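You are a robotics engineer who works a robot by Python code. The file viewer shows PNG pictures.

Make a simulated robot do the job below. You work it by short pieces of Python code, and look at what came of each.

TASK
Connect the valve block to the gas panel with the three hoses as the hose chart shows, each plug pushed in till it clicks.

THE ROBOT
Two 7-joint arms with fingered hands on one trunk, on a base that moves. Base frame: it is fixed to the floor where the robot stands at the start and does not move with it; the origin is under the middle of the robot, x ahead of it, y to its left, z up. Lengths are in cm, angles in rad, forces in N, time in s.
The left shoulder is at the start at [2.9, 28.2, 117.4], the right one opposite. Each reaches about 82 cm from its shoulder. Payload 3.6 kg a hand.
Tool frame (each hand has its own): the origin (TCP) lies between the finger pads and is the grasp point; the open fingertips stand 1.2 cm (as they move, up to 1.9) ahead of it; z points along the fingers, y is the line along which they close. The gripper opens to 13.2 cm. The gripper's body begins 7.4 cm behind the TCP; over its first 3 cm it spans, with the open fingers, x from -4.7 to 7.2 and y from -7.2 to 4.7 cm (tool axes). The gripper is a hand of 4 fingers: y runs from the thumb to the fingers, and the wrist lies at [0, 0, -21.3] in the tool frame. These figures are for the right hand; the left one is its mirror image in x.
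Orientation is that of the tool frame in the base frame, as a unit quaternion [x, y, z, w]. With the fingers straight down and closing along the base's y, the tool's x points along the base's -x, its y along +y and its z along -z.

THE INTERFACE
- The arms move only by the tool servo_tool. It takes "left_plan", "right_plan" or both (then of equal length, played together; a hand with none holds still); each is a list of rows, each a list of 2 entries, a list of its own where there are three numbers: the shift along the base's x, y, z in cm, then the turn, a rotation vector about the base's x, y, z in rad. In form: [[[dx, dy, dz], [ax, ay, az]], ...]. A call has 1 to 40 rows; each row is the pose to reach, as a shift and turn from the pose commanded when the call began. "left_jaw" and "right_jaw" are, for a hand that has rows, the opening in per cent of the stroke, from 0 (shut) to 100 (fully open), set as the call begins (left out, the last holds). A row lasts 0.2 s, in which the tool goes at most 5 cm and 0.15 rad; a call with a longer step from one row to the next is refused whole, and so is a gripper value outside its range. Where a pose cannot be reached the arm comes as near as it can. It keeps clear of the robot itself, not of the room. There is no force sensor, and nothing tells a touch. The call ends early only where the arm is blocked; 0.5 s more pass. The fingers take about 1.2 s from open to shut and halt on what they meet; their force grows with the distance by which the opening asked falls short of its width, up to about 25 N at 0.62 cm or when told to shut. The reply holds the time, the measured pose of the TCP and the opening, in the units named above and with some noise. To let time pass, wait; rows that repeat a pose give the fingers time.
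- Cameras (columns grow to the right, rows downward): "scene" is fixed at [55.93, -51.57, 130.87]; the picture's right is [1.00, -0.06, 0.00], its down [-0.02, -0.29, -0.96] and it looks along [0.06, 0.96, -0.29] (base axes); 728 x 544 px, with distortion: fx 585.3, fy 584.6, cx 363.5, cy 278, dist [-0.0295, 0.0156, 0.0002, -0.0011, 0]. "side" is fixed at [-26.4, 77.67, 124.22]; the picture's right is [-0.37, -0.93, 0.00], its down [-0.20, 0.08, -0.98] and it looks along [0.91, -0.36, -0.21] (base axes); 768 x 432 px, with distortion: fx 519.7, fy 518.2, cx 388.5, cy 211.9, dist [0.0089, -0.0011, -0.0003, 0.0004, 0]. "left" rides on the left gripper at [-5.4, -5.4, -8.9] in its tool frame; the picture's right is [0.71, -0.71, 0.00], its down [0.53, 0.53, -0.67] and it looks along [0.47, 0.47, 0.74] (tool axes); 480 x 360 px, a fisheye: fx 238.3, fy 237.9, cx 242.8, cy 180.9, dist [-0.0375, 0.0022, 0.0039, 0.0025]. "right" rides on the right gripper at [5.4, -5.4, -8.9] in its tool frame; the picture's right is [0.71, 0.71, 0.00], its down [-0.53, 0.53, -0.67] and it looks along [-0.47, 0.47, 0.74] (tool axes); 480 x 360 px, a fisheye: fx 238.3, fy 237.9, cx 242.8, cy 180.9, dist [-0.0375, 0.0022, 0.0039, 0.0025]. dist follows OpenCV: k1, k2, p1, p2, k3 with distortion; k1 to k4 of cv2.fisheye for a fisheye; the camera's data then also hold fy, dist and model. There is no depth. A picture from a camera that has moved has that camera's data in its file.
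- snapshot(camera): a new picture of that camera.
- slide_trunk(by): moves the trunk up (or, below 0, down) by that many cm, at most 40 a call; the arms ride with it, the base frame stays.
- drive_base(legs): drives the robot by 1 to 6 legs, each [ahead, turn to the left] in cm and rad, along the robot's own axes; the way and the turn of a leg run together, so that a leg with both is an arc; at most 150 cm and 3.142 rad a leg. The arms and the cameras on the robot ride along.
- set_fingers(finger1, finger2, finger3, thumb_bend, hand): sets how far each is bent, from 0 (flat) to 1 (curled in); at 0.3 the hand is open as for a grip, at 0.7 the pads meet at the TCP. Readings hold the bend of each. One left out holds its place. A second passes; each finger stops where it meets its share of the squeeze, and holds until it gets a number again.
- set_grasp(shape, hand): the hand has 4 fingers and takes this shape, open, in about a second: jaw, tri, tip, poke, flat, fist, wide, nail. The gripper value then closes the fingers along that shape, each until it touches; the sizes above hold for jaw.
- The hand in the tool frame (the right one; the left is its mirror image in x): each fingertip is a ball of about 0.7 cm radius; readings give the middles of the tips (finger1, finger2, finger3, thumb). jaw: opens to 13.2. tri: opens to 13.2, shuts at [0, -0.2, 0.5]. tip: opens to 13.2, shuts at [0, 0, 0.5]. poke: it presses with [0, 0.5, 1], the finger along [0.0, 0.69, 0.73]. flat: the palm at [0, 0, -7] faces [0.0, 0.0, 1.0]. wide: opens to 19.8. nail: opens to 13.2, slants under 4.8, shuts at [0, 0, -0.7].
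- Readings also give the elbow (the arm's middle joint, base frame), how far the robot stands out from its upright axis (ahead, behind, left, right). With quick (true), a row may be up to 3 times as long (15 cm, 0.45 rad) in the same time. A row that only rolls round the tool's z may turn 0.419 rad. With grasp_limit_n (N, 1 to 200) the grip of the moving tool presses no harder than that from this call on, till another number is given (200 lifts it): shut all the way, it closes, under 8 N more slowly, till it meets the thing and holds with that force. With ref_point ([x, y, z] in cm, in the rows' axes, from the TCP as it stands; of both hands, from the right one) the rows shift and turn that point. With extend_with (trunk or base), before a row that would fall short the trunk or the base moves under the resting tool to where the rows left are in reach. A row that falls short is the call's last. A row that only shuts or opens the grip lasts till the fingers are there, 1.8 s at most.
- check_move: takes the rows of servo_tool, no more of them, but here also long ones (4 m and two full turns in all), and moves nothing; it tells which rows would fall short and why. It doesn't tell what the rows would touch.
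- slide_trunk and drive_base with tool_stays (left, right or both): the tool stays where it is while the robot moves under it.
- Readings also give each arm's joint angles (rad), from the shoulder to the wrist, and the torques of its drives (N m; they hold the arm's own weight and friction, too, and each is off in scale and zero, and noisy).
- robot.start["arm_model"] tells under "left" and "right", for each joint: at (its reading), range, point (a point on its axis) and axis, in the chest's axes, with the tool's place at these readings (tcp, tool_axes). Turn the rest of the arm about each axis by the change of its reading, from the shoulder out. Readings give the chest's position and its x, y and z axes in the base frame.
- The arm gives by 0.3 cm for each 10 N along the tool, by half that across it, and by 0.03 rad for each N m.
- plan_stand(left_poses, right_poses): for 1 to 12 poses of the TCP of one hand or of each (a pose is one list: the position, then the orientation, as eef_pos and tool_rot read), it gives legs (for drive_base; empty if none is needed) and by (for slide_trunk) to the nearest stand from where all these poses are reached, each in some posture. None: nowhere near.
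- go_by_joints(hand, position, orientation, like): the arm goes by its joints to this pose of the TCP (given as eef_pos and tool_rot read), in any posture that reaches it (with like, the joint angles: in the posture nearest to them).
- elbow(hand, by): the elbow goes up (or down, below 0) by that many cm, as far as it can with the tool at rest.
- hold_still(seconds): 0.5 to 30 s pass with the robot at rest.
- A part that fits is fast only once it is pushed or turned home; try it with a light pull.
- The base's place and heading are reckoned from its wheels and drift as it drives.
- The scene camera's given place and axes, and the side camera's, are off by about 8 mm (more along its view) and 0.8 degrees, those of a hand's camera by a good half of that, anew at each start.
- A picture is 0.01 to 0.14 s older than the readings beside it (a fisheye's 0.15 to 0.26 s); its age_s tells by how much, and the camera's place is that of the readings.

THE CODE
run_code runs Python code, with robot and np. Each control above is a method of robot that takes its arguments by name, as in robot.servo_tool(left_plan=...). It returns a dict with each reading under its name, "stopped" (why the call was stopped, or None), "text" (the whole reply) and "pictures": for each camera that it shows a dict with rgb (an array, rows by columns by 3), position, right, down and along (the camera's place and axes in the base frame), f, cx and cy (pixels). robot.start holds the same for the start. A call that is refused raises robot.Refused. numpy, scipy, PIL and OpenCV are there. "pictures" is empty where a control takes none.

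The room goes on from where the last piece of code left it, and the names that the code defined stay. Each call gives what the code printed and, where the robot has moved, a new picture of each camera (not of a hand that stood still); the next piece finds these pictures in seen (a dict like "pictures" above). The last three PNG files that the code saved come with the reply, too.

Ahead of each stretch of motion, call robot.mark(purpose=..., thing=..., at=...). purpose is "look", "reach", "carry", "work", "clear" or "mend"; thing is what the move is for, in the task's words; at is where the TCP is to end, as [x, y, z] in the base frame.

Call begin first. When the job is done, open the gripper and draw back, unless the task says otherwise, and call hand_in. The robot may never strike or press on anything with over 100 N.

Request:
begin()

```text
The code runs in /workdir/runs/start0.
time: 0.0
left_eef_pos: [28.5, 41.34, 122.62]
left_tool_rot: [0.001, 1.0, -0.001, 0.0]
left_width: 13.18
left_shape: jaw
left_bend: [0.3, 0.3, 0.3, 0.3]
left_fingertips: [[-7.28, 0.07, 0.54], [0.06, 7.25, 0.5], [7.27, -0.02, 0.5], [0.02, -7.29, 0.44]]
left_joint angles: [0.248, 2.168, 0.283, 1.92, -0.817, 1.785, -1.04]
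left_joint torques: [4.3, 7.5, 4.15, -2.27, 0.03, -0.13, -0.03]
left_elbow: [3.65, 53.34, 136.01]
right_eef_pos: [34.82, 6.74, 129.29]
right_tool_rot: [0.0, 1.0, 0.0, 0.0]
right_width: 13.17
right_shape: jaw
right_bend: [0.3, 0.3, 0.3, 0.3]
right_fingertips: [[7.2, 0.02, 0.51], [0.03, 7.17, 0.5], [-7.22, 0.06, 0.54], [-0.04, -7.29, 0.56]]
right_joint angles: [2.192, 0.267, -0.974, 1.044, 1.984, -2.011, -0.127]
right_joint torques: [12.45, 7.89, 4.73, -1.57, 0.11, 0.1, -0.08]
right_elbow: [28.62, -18.42, 137.32]
trunk travel left (down, up): [-45.0, 22.6]
robot x, y, heading: [0.38, -0.15, 0.002]
stands out: [42.8, 25.0, 61.3, 34.8]
chest position: [0.59, 0.02, 117.2]
chest axes: [[0.9998, 0.0, -0.0215], [0.0, 1.0, -0.0001], [0.0215, 0.0001, 0.9998]]
at 0 s; pictures: scene, right, left, side
```

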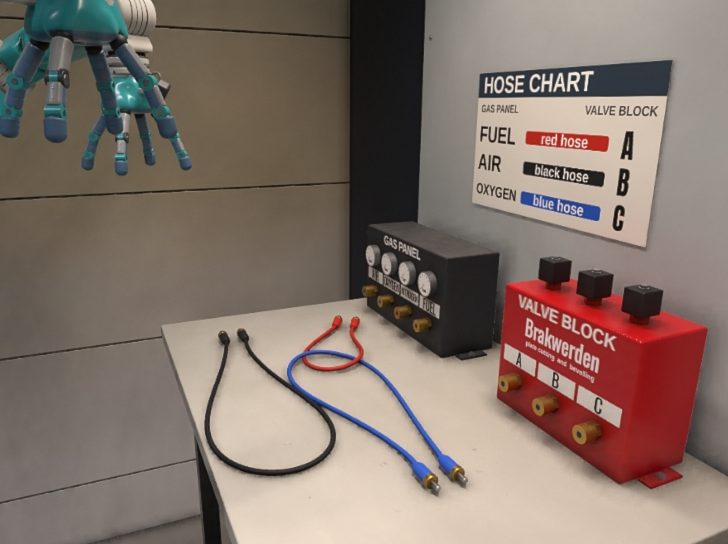

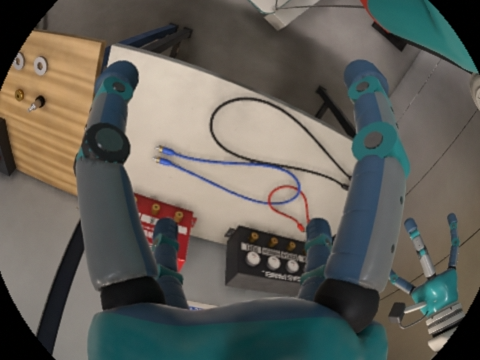

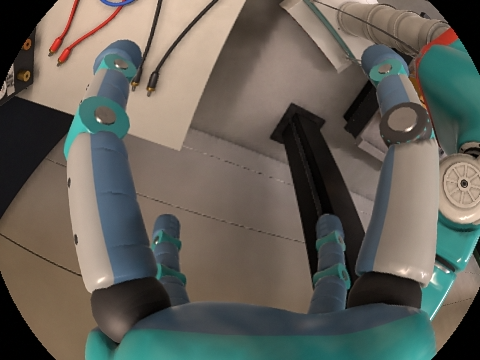

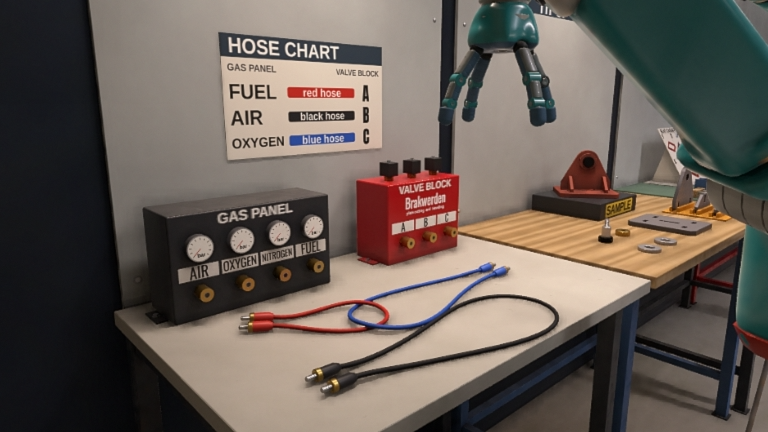

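```python
import cv2, json
from PIL import Image
S=robot.start
print(S.keys())
for k,p in S['pictures'].items():
    print(k,{kk:(vv if kk!='rgb' else vv.shape) for kk,vv in p.items()})
print(S['arm_model'])
def crop(p,box,sc,name):
    im=Image.fromarray(p['rgb'] if isinstance(p,dict) else p).crop(box); im=im.resize((im.width*sc,im.height*sc),Image.BICUBIC); im.save(name)
crop(S['pictures']['scene'],(190,200,728,544),3,'a.png')
crop(S['pictures']['side'],(130,140,590,420),3,'b.png')
crop(S['pictures']['right'],(100,60,400,320),4,'c.png')
```

```text
dict_keys(['stopped', 'text', 'time', 'left_eef_pos', 'left_tool_rot', 'left_width', 'left_shape', 'left_bend', 'left_fingertips', 'left_joint angles', 'left_joint torques', 'left_elbow', 'right_eef_pos', 'right_tool_rot', 'right_width', 'right_shape', 'right_bend', 'right_fingertips', 'right_joint angles', 'right_joint torques', 'right_elbow', 'trunk travel left (down, up)', 'robot x, y, heading', 'stands out', 'chest position', 'chest axes', 'pictures', 'arm_model'])
scene {'position': array([ 55.93, -51.57, 130.87]), 'right': array([ 0.9979, -0.0648,  0.    ]), 'down': array([-0.0186, -0.2872, -0.9577]), 'along': array([ 0.062 ,  0.9557, -0.2879]), 'f': 585.3, 'cx': 363.5, 'cy': 278.0, 'fy': 584.6, 'dist': array([-0.0295,  0.0156,  0.0002, -0.0011,  0.    ]), 'model': 'radial', 'age_s': 0.049, 'rgb': (544, 728, 3)}
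right {'position': array([ 29.51,   1.42, 138.23]), 'right': array([-0.7067,  0.7075, -0.0008]), 'down': array([0.5267, 0.5269, 0.6671]), 'along': array([ 0.4724,  0.4711, -0.745 ]), 'f': 238.3, 'cx': 242.8, 'cy': 180.9, 'fy': 237.9, 'dist': array([-0.0375,  0.0022,  0.0039,  0.0025]), 'model': 'fisheye', 'age_s': 0.181, 'rgb': (360, 480, 3)}
left {'position': array([ 34.  ,  35.93, 131.5 ]), 'right': array([-7.074e-01, -7.068e-01, -7.000e-04]), 'down': array([-0.5264,  0.5263,  0.6678]), 'along': array([-0.4716,  0.4729, -0.7444]), 'f': 238.3, 'cx': 242.8, 'cy': 180.9, 'fy': 237.9, 'dist': array([-0.0375,  0.0022,  0.0039,  0.0025]), 'model': 'fisheye', 'age_s': 0.162, 'rgb': (360, 480, 3)}
side {'position': array([-26.4 ,  77.67, 124.22]), 'right': array([-0.3708, -0.9287,  0.    ]), 'down': array([-0.1979,  0.079 , -0.977 ]), 'along': array([ 0.9074, -0.3623, -0.2131]), 'f': 519.7, 'cx': 388.5, 'cy': 211.9, 'fy': 518.2, 'dist': array([ 0.0089, -0.0011, -0.0003,  0.0004,  0.    ]), 'model': 'radial', 'age_s': 0.045, 'rgb': (432, 768, 3)}
{'left': {'at': [0.24871, 2.1677, 0.28187, 1.92056, -0.81716, 1.78617, -1.04022], 'range': [[-1.15192, 2.96706], [-0.40143, 2.56563], [-2.56563, 2.56563], [0.03491, 2.51327], [-2.86234, 2.86234], [-2.00713, 2.00713], [-3.00197, 3.00197]], 'point': [[1.92, 21.45, 0.15], [2.42, 28.23, 0.21], [1.74, 36.0, 5.39], [2.68, 53.47, 18.79], [11.07, 50.96, 22.89], [27.47, 41.27, 27.43], [27.59, 41.28, 21.93]], 'axis': [[0.0002, -0.9553, -0.2956], [0.9691, -0.0728, 0.2358], [0.0723, -0.8297, -0.5534], [0.4961, 0.5113, -0.7017], [-0.8376, 0.4946, -0.2319], [0.5061, 0.8624, 0.0111], [-0.0217, -0.0002, 0.9998]], 'slides': [False, False, False, False, False, False, False], 'tcp': [27.93, 41.28, 6.14], 'tool_axes': [[-0.9998, 0.0002, -0.0217], [0.0002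, 1.0, 0.0002], [0.0217, 0.0002, -0.9998]]}, 'right': {'at': [2.19266, 0.26651, -0.97302, 1.04283, 1.98514, -2.01097, -0.12758], 'range': [[-1.15192, 2.96706], [-0.40143, 2.56563], [-2.56563, 2.56563], [0.03491, 2.51327], [-2.86234, 2.86234], [-2.00713, 2.00713], [-3.00197, 3.00197]], 'point': [[1.92, -21.47, 0.15], [3.55, -27.33, 3.19], [11.15, -25.42, 8.31], [27.87, -18.28, 20.76], [31.41, -10.85, 25.83], [33.49, 6.72, 34.22], [33.61, 6.72, 28.73]], 'axis': [[-0.0002, -0.9554, 0.2955], [0.583, -0.2402, -0.7762], [0.812, 0.204, 0.5468], [-0.4667, -0.3356, 0.8183], [0.1063, 0.8972, 0.4286], [0.9916, -0.1277, 0.0213], [0.0215, 0.0002, -0.9998]], 'slides': [False, False, False, False, False, False, False], 'tcp': [33.95, 6.72, 12.94], 'tool_axes': [[-0.9998, 0.0004, -0.0215], [0.0004, 1.0, 0.0002], [0.0215, 0.0002, -0.9998]]}}
at 0 s; pictures: a.png, b.png, c.png
```

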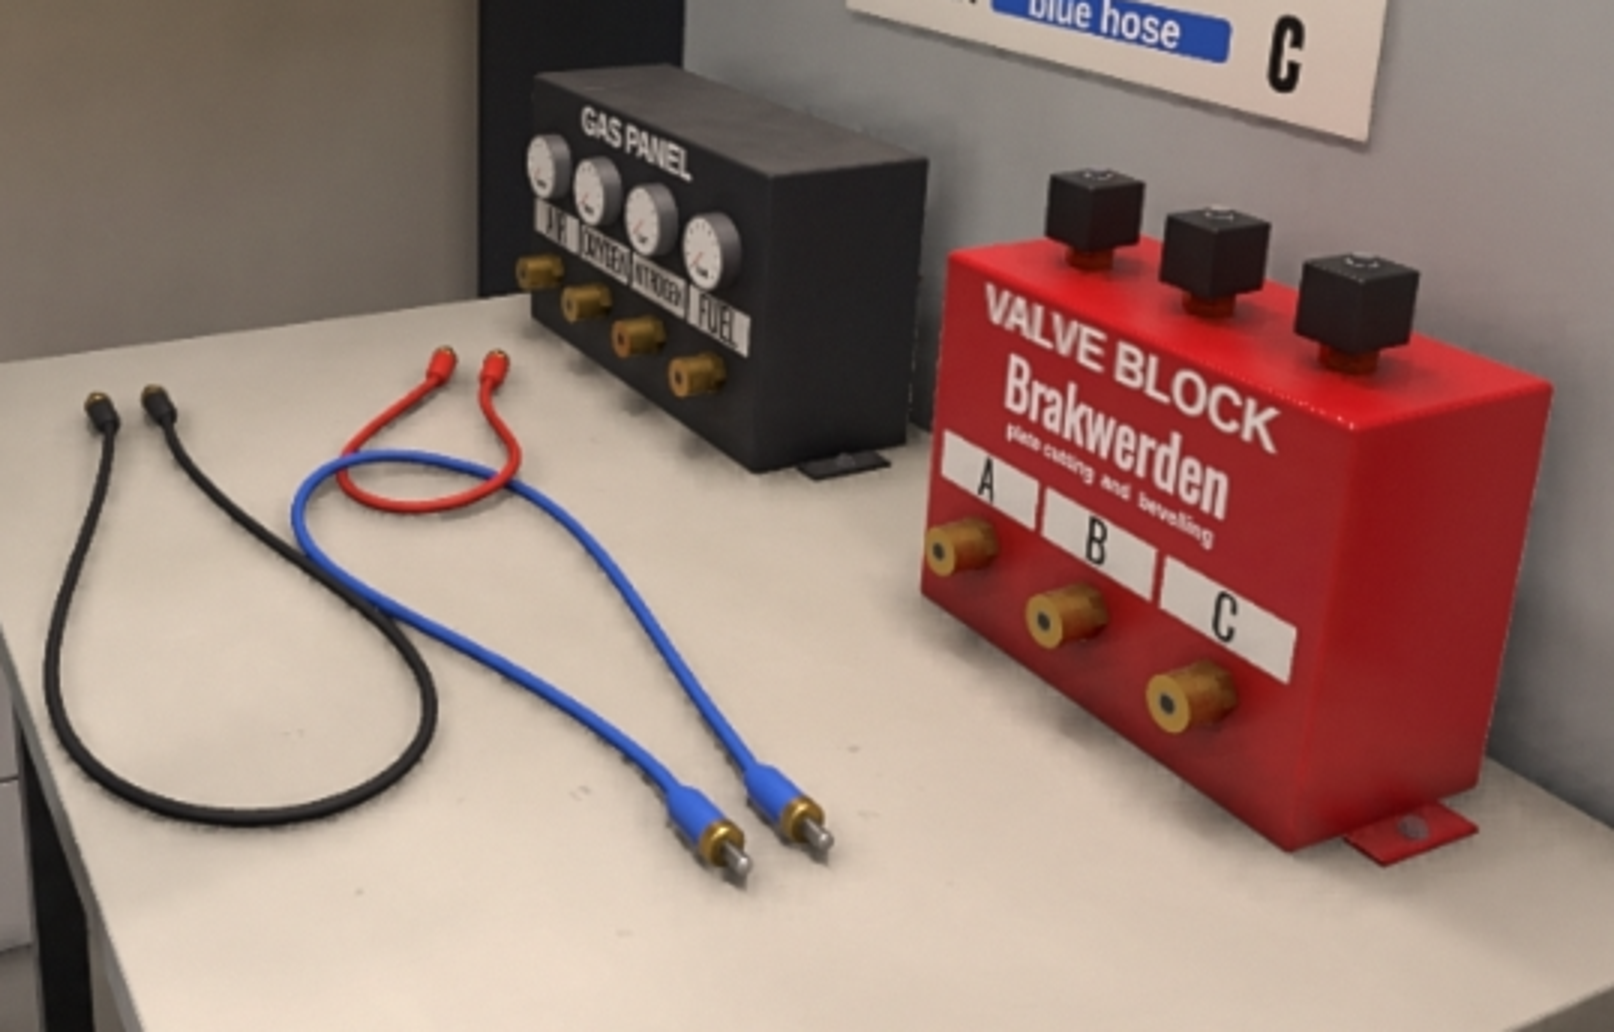

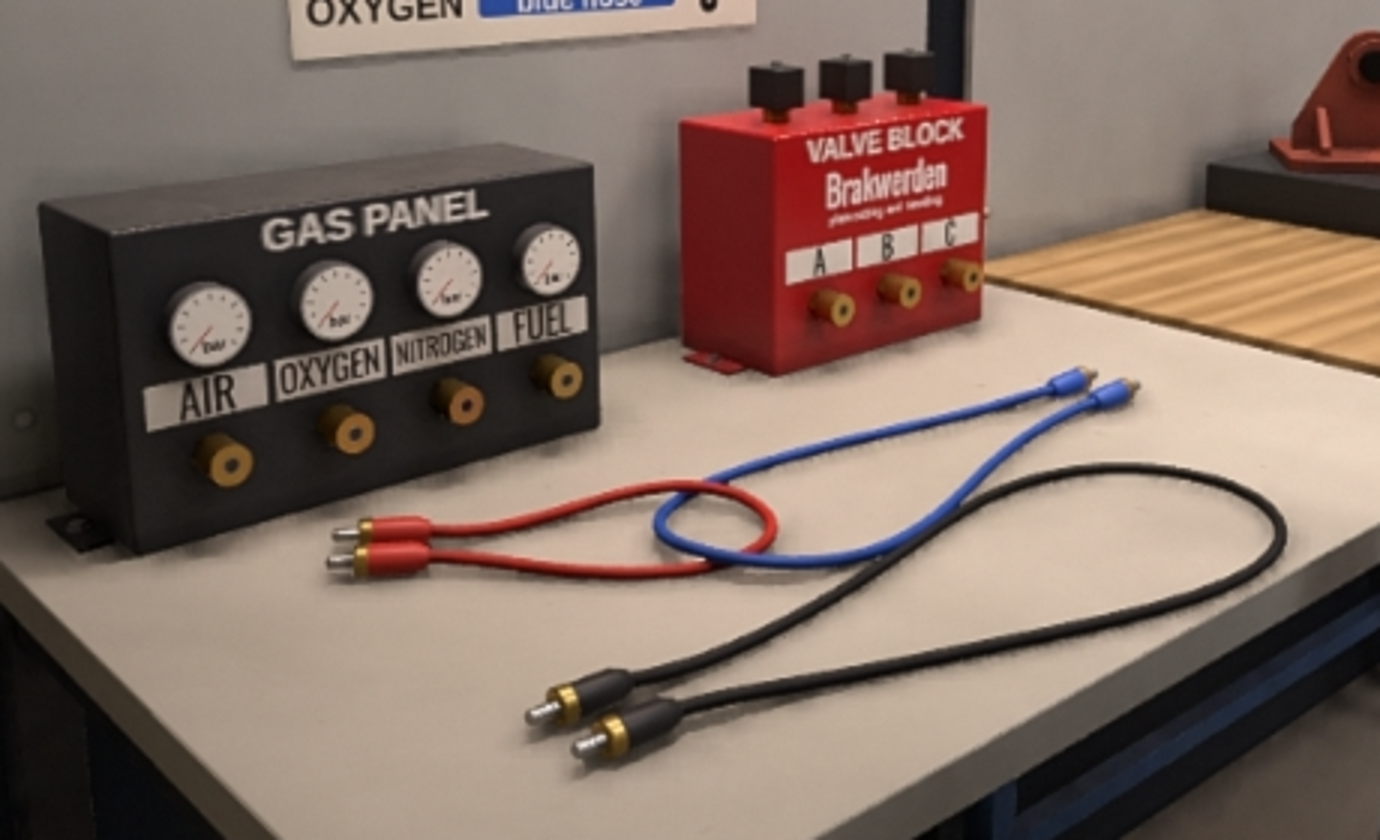

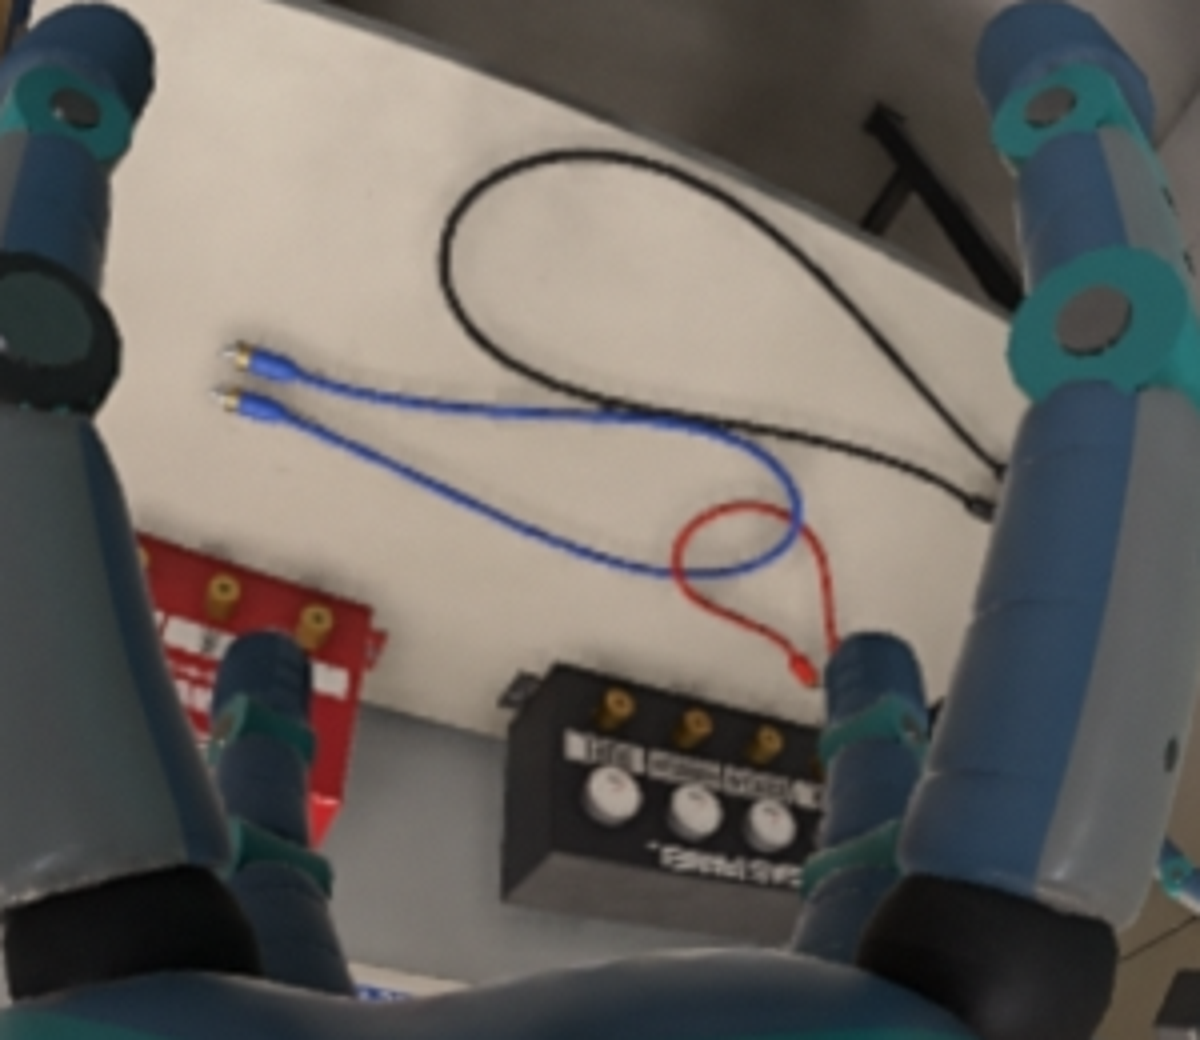

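```python
from scipy.spatial.transform import Rotation as R
from scipy.optimize import least_squares
np.set_printoptions(precision=3,suppress=True,linewidth=160)
def snap(cam,n=1):
    ps=[robot.snapshot(camera=cam)['pictures'][cam] for i in range(n)]
    p=dict(ps[-1]); p['rgb']=np.mean([q['rgb'].astype(float) for q in ps],0).round().astype(np.uint8)
    for k in ['position','right','down','along']: p[k]=np.mean([q[k] for q in ps],0)
    return p
P0={c:snap(c,6) for c in ['scene','side','right','left']}
print(robot.snapshot(camera='scene')['time'])
from PIL import ImageDraw
def zoom(p,box,sc,name=None,pts=None,grid=10,gamma=1.0):
    a=p['rgb'] if isinstance(p,dict) else p
    if gamma!=1: a=(255*(a/255.)**gamma).astype(np.uint8)
    box=[int(b) for b in box]
    im=Image.fromarray(a).crop(box); im=im.resize((im.width*sc,im.height*sc),Image.BICUBIC)
    d=ImageDraw.Draw(im)
    if grid:
        for x in range((box[0]//grid+1)*grid,box[2],grid):
            X=(x-box[0]+.5)*sc; d.line([(X,0),(X,8)],fill=(0,255,0)); d.text((X+2,8),str(x),fill=(0,255,0))
        for y in range((box[1]//grid+1)*grid,box[3],grid):
            Y=(y-box[1]+.5)*sc; d.line([(0,Y),(8,Y)],fill=(0,255,0)); d.text((10,Y-5),str(y),fill=(0,255,0))
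    if pts is not None:
        for q in pts:
            X=(q[0]-box[0]+.5)*sc;Y=(q[1]-box[1]+.5)*sc
            d.ellipse([X-2,Y-2,X+2,Y+2],fill=(0,255,255))
    if name: im.save(name)
    return im
zoom(P0['scene'],(320,210,510,370),6,'a.png',gamma=.7)
zoom(P0['scene'],(400,250,728,510),4,'b.png',gamma=.8)
zoom(P0['side'],(135,170,345,345),6,'c.png',gamma=.7)
```

```text
Traceback (most recent call last):
  File "code2", line 11, in <module>
    print(robot.snapshot(camera='scene')['time'])
          ~~~~~~~~~~~~~~~~~~~~~~~~~~~~~~^^^^^^^^
KeyError: 'time'
at 0 s; pictures: none, as the robot has not moved
```

```python
from PIL import ImageDraw
def zoom(p,box,sc,name=None,pts=None,grid=10,gamma=1.0):
    a=p['rgb'] if isinstance(p,dict) else p
    if gamma!=1: a=(255*(a/255.)**gamma).astype(np.uint8)
    box=[int(b) for b in box]
    im=Image.fromarray(a).crop(box); im=im.resize((im.width*sc,im.height*sc),Image.BICUBIC)
    d=ImageDraw.Draw(im)
    if grid:
        for x in range((box[0]//grid+1)*grid,box[2],grid):
            X=(x-box[0]+.5)*sc; d.line([(X,0),(X,8)],fill=(0,255,0)); d.text((X+2,8),str(x),fill=(0,255,0))
        for y in range((box[1]//grid+1)*grid,box[3],grid):
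            Y=(y-box[1]+.5)*sc; d.line([(0,Y),(8,Y)],fill=(0,255,0)); d.text((10,Y-5),str(y),fill=(0,255,0))
    if pts is not None:
        for q in pts:
            X=(q[0]-box[0]+.5)*sc;Y=(q[1]-box[1]+.5)*sc
            d.ellipse([X-2,Y-2,X+2,Y+2],fill=(0,255,255))
    if name: im.save(name)
    return im
print(robot.snapshot(camera='scene')['text'])
zoom(P0['scene'],(320,210,510,370),6,'a.png',gamma=.7)
zoom(P0['scene'],(400,250,728,510),4,'b.png',gamma=.8)
zoom(P0['side'],(135,170,345,345),6,'c.png',gamma=.7)
```

```text
taken
at 0 s; pictures: a.png, b.png, c.png
```

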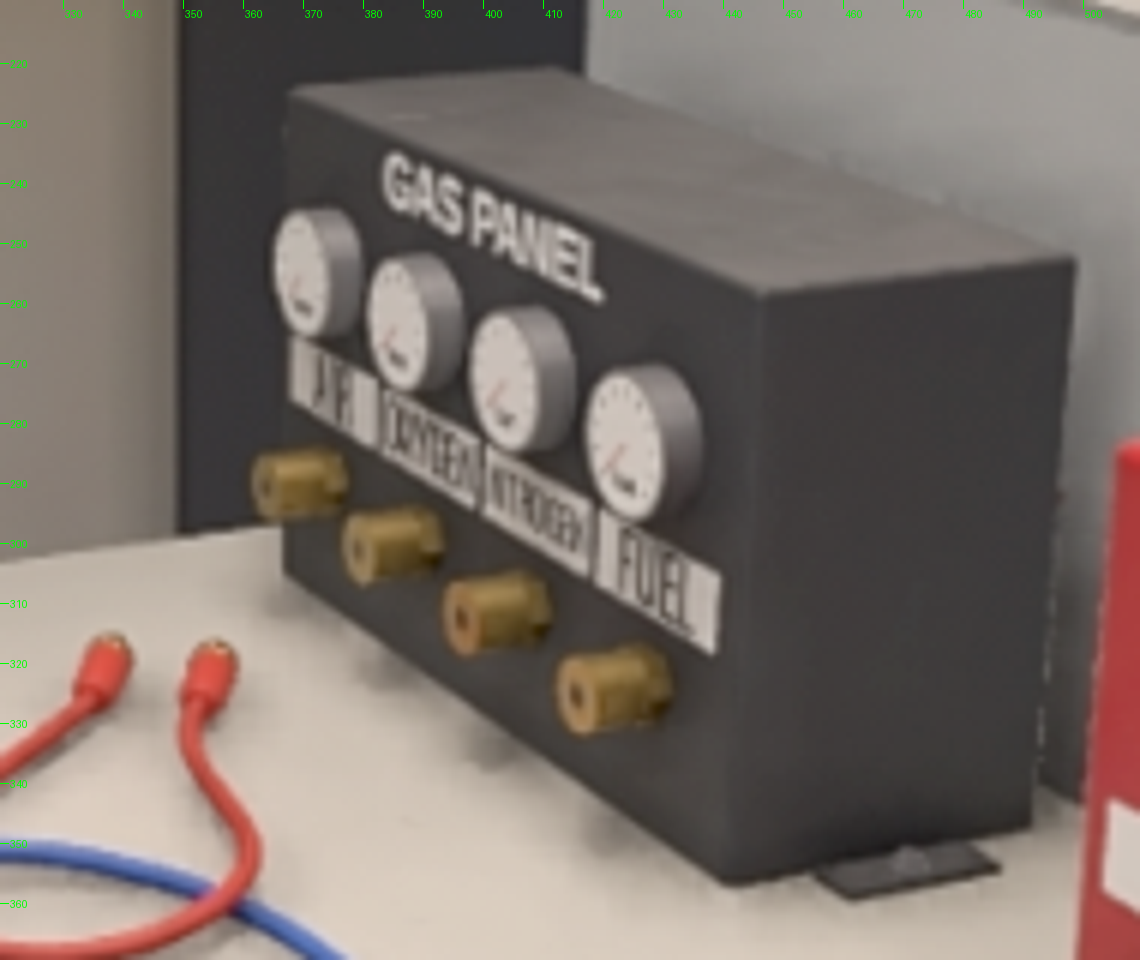

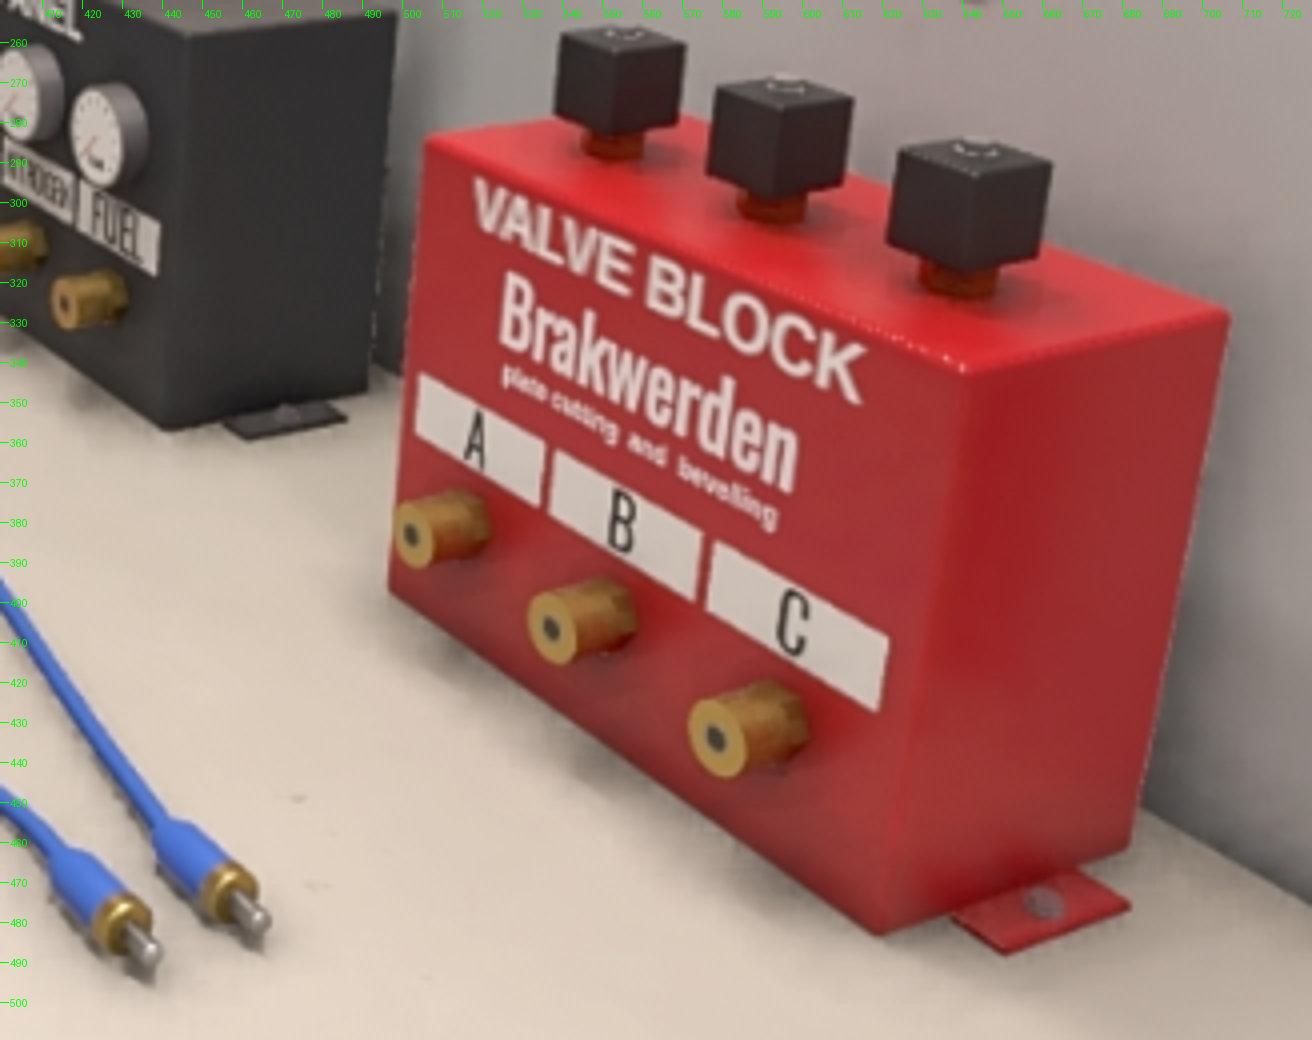

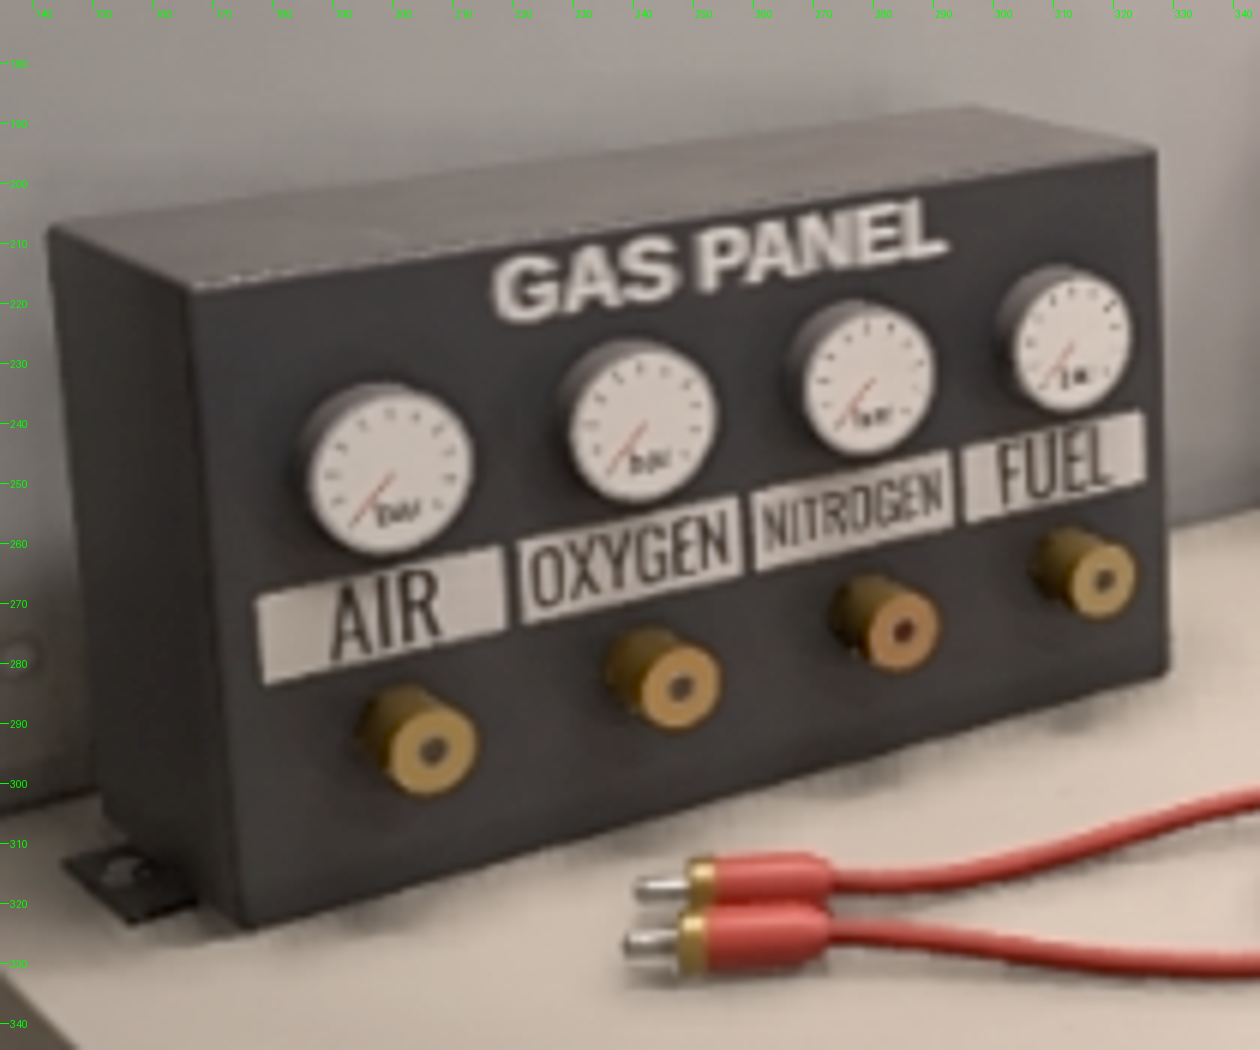

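```python
zoom(P0['side'],(345,145,525,295),7,'a.png',gamma=.8)
zoom(P0['side'],(230,285,410,405),7,'b.png',gamma=.8)
zoom(P0['right'],(120,130,330,300),6,'c.png',gamma=.8)
```

```text
at 0 s; pictures: a.png, b.png, c.png
```

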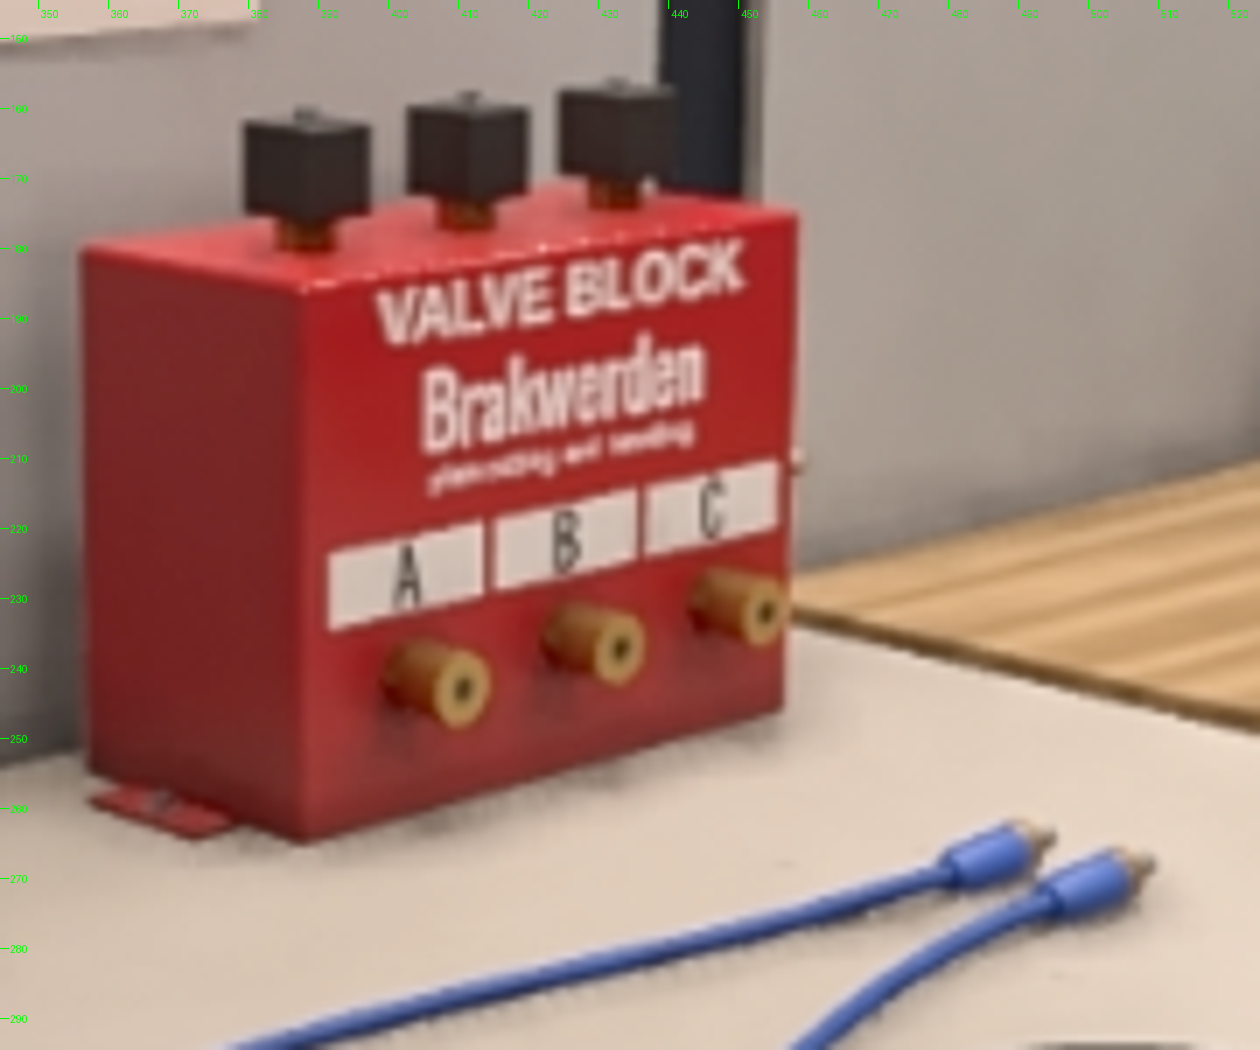

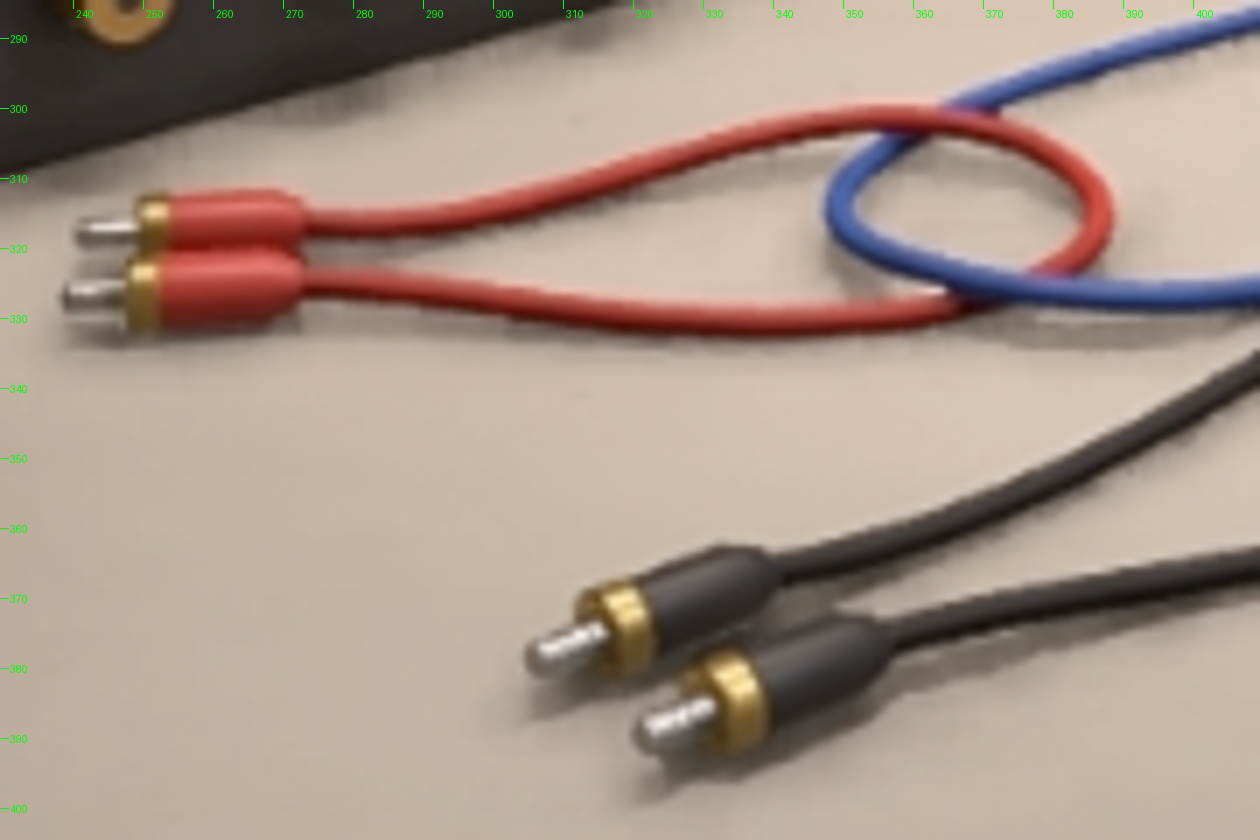

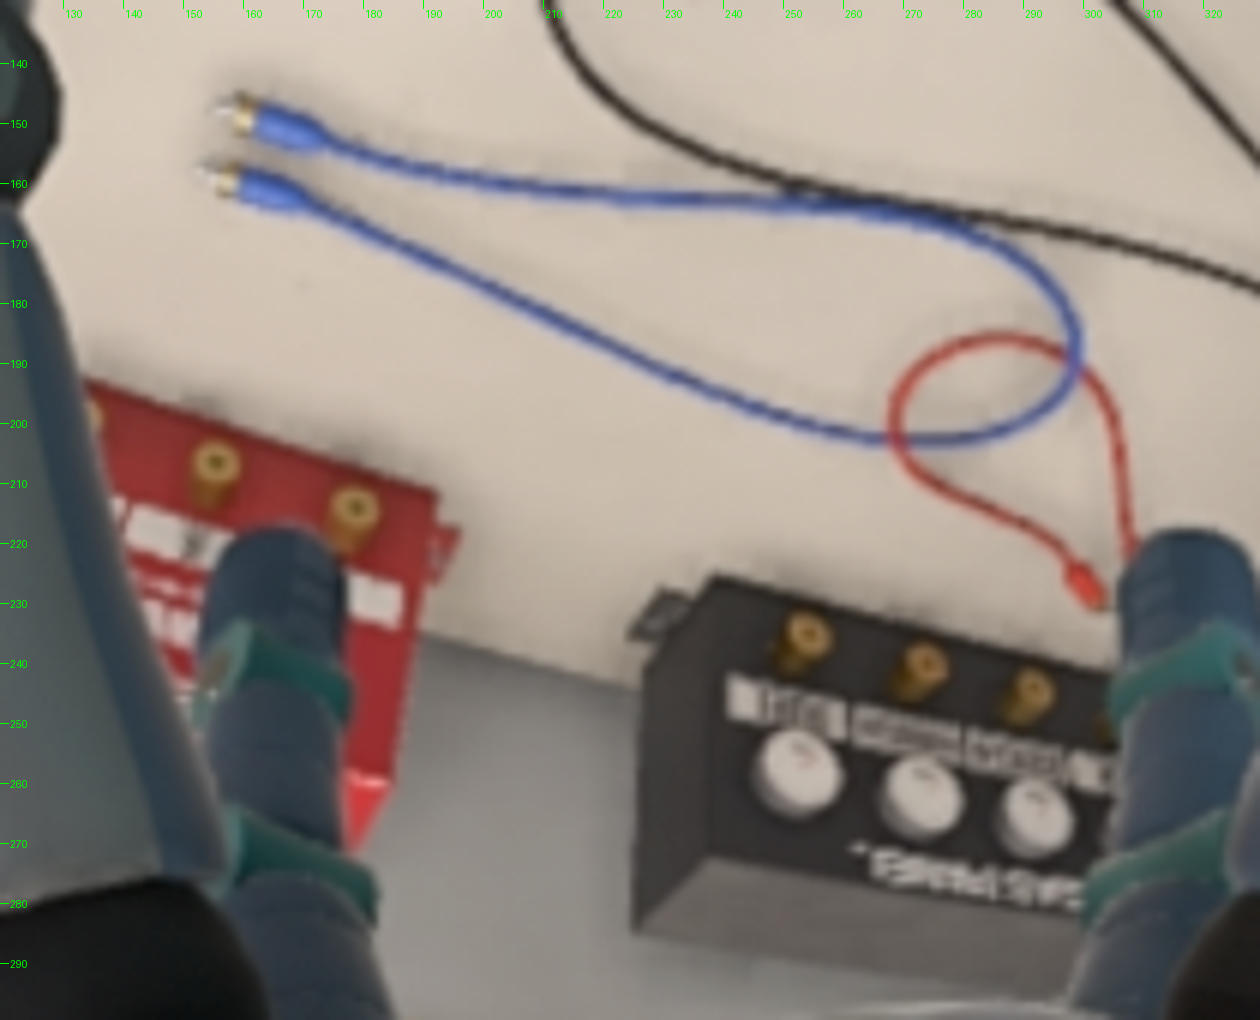

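```python
zoom(P0['left'],(0,0,200,160),6,'a.png',gamma=.8)
zoom(P0['scene'],(150,300,380,400),6,'b.png',gamma=.8)
zoom(P0['scene'],(400,440,480,505),12,'c.png',gamma=.8)
```

```text
at 0 s; pictures: a.png, b.png, c.png
```

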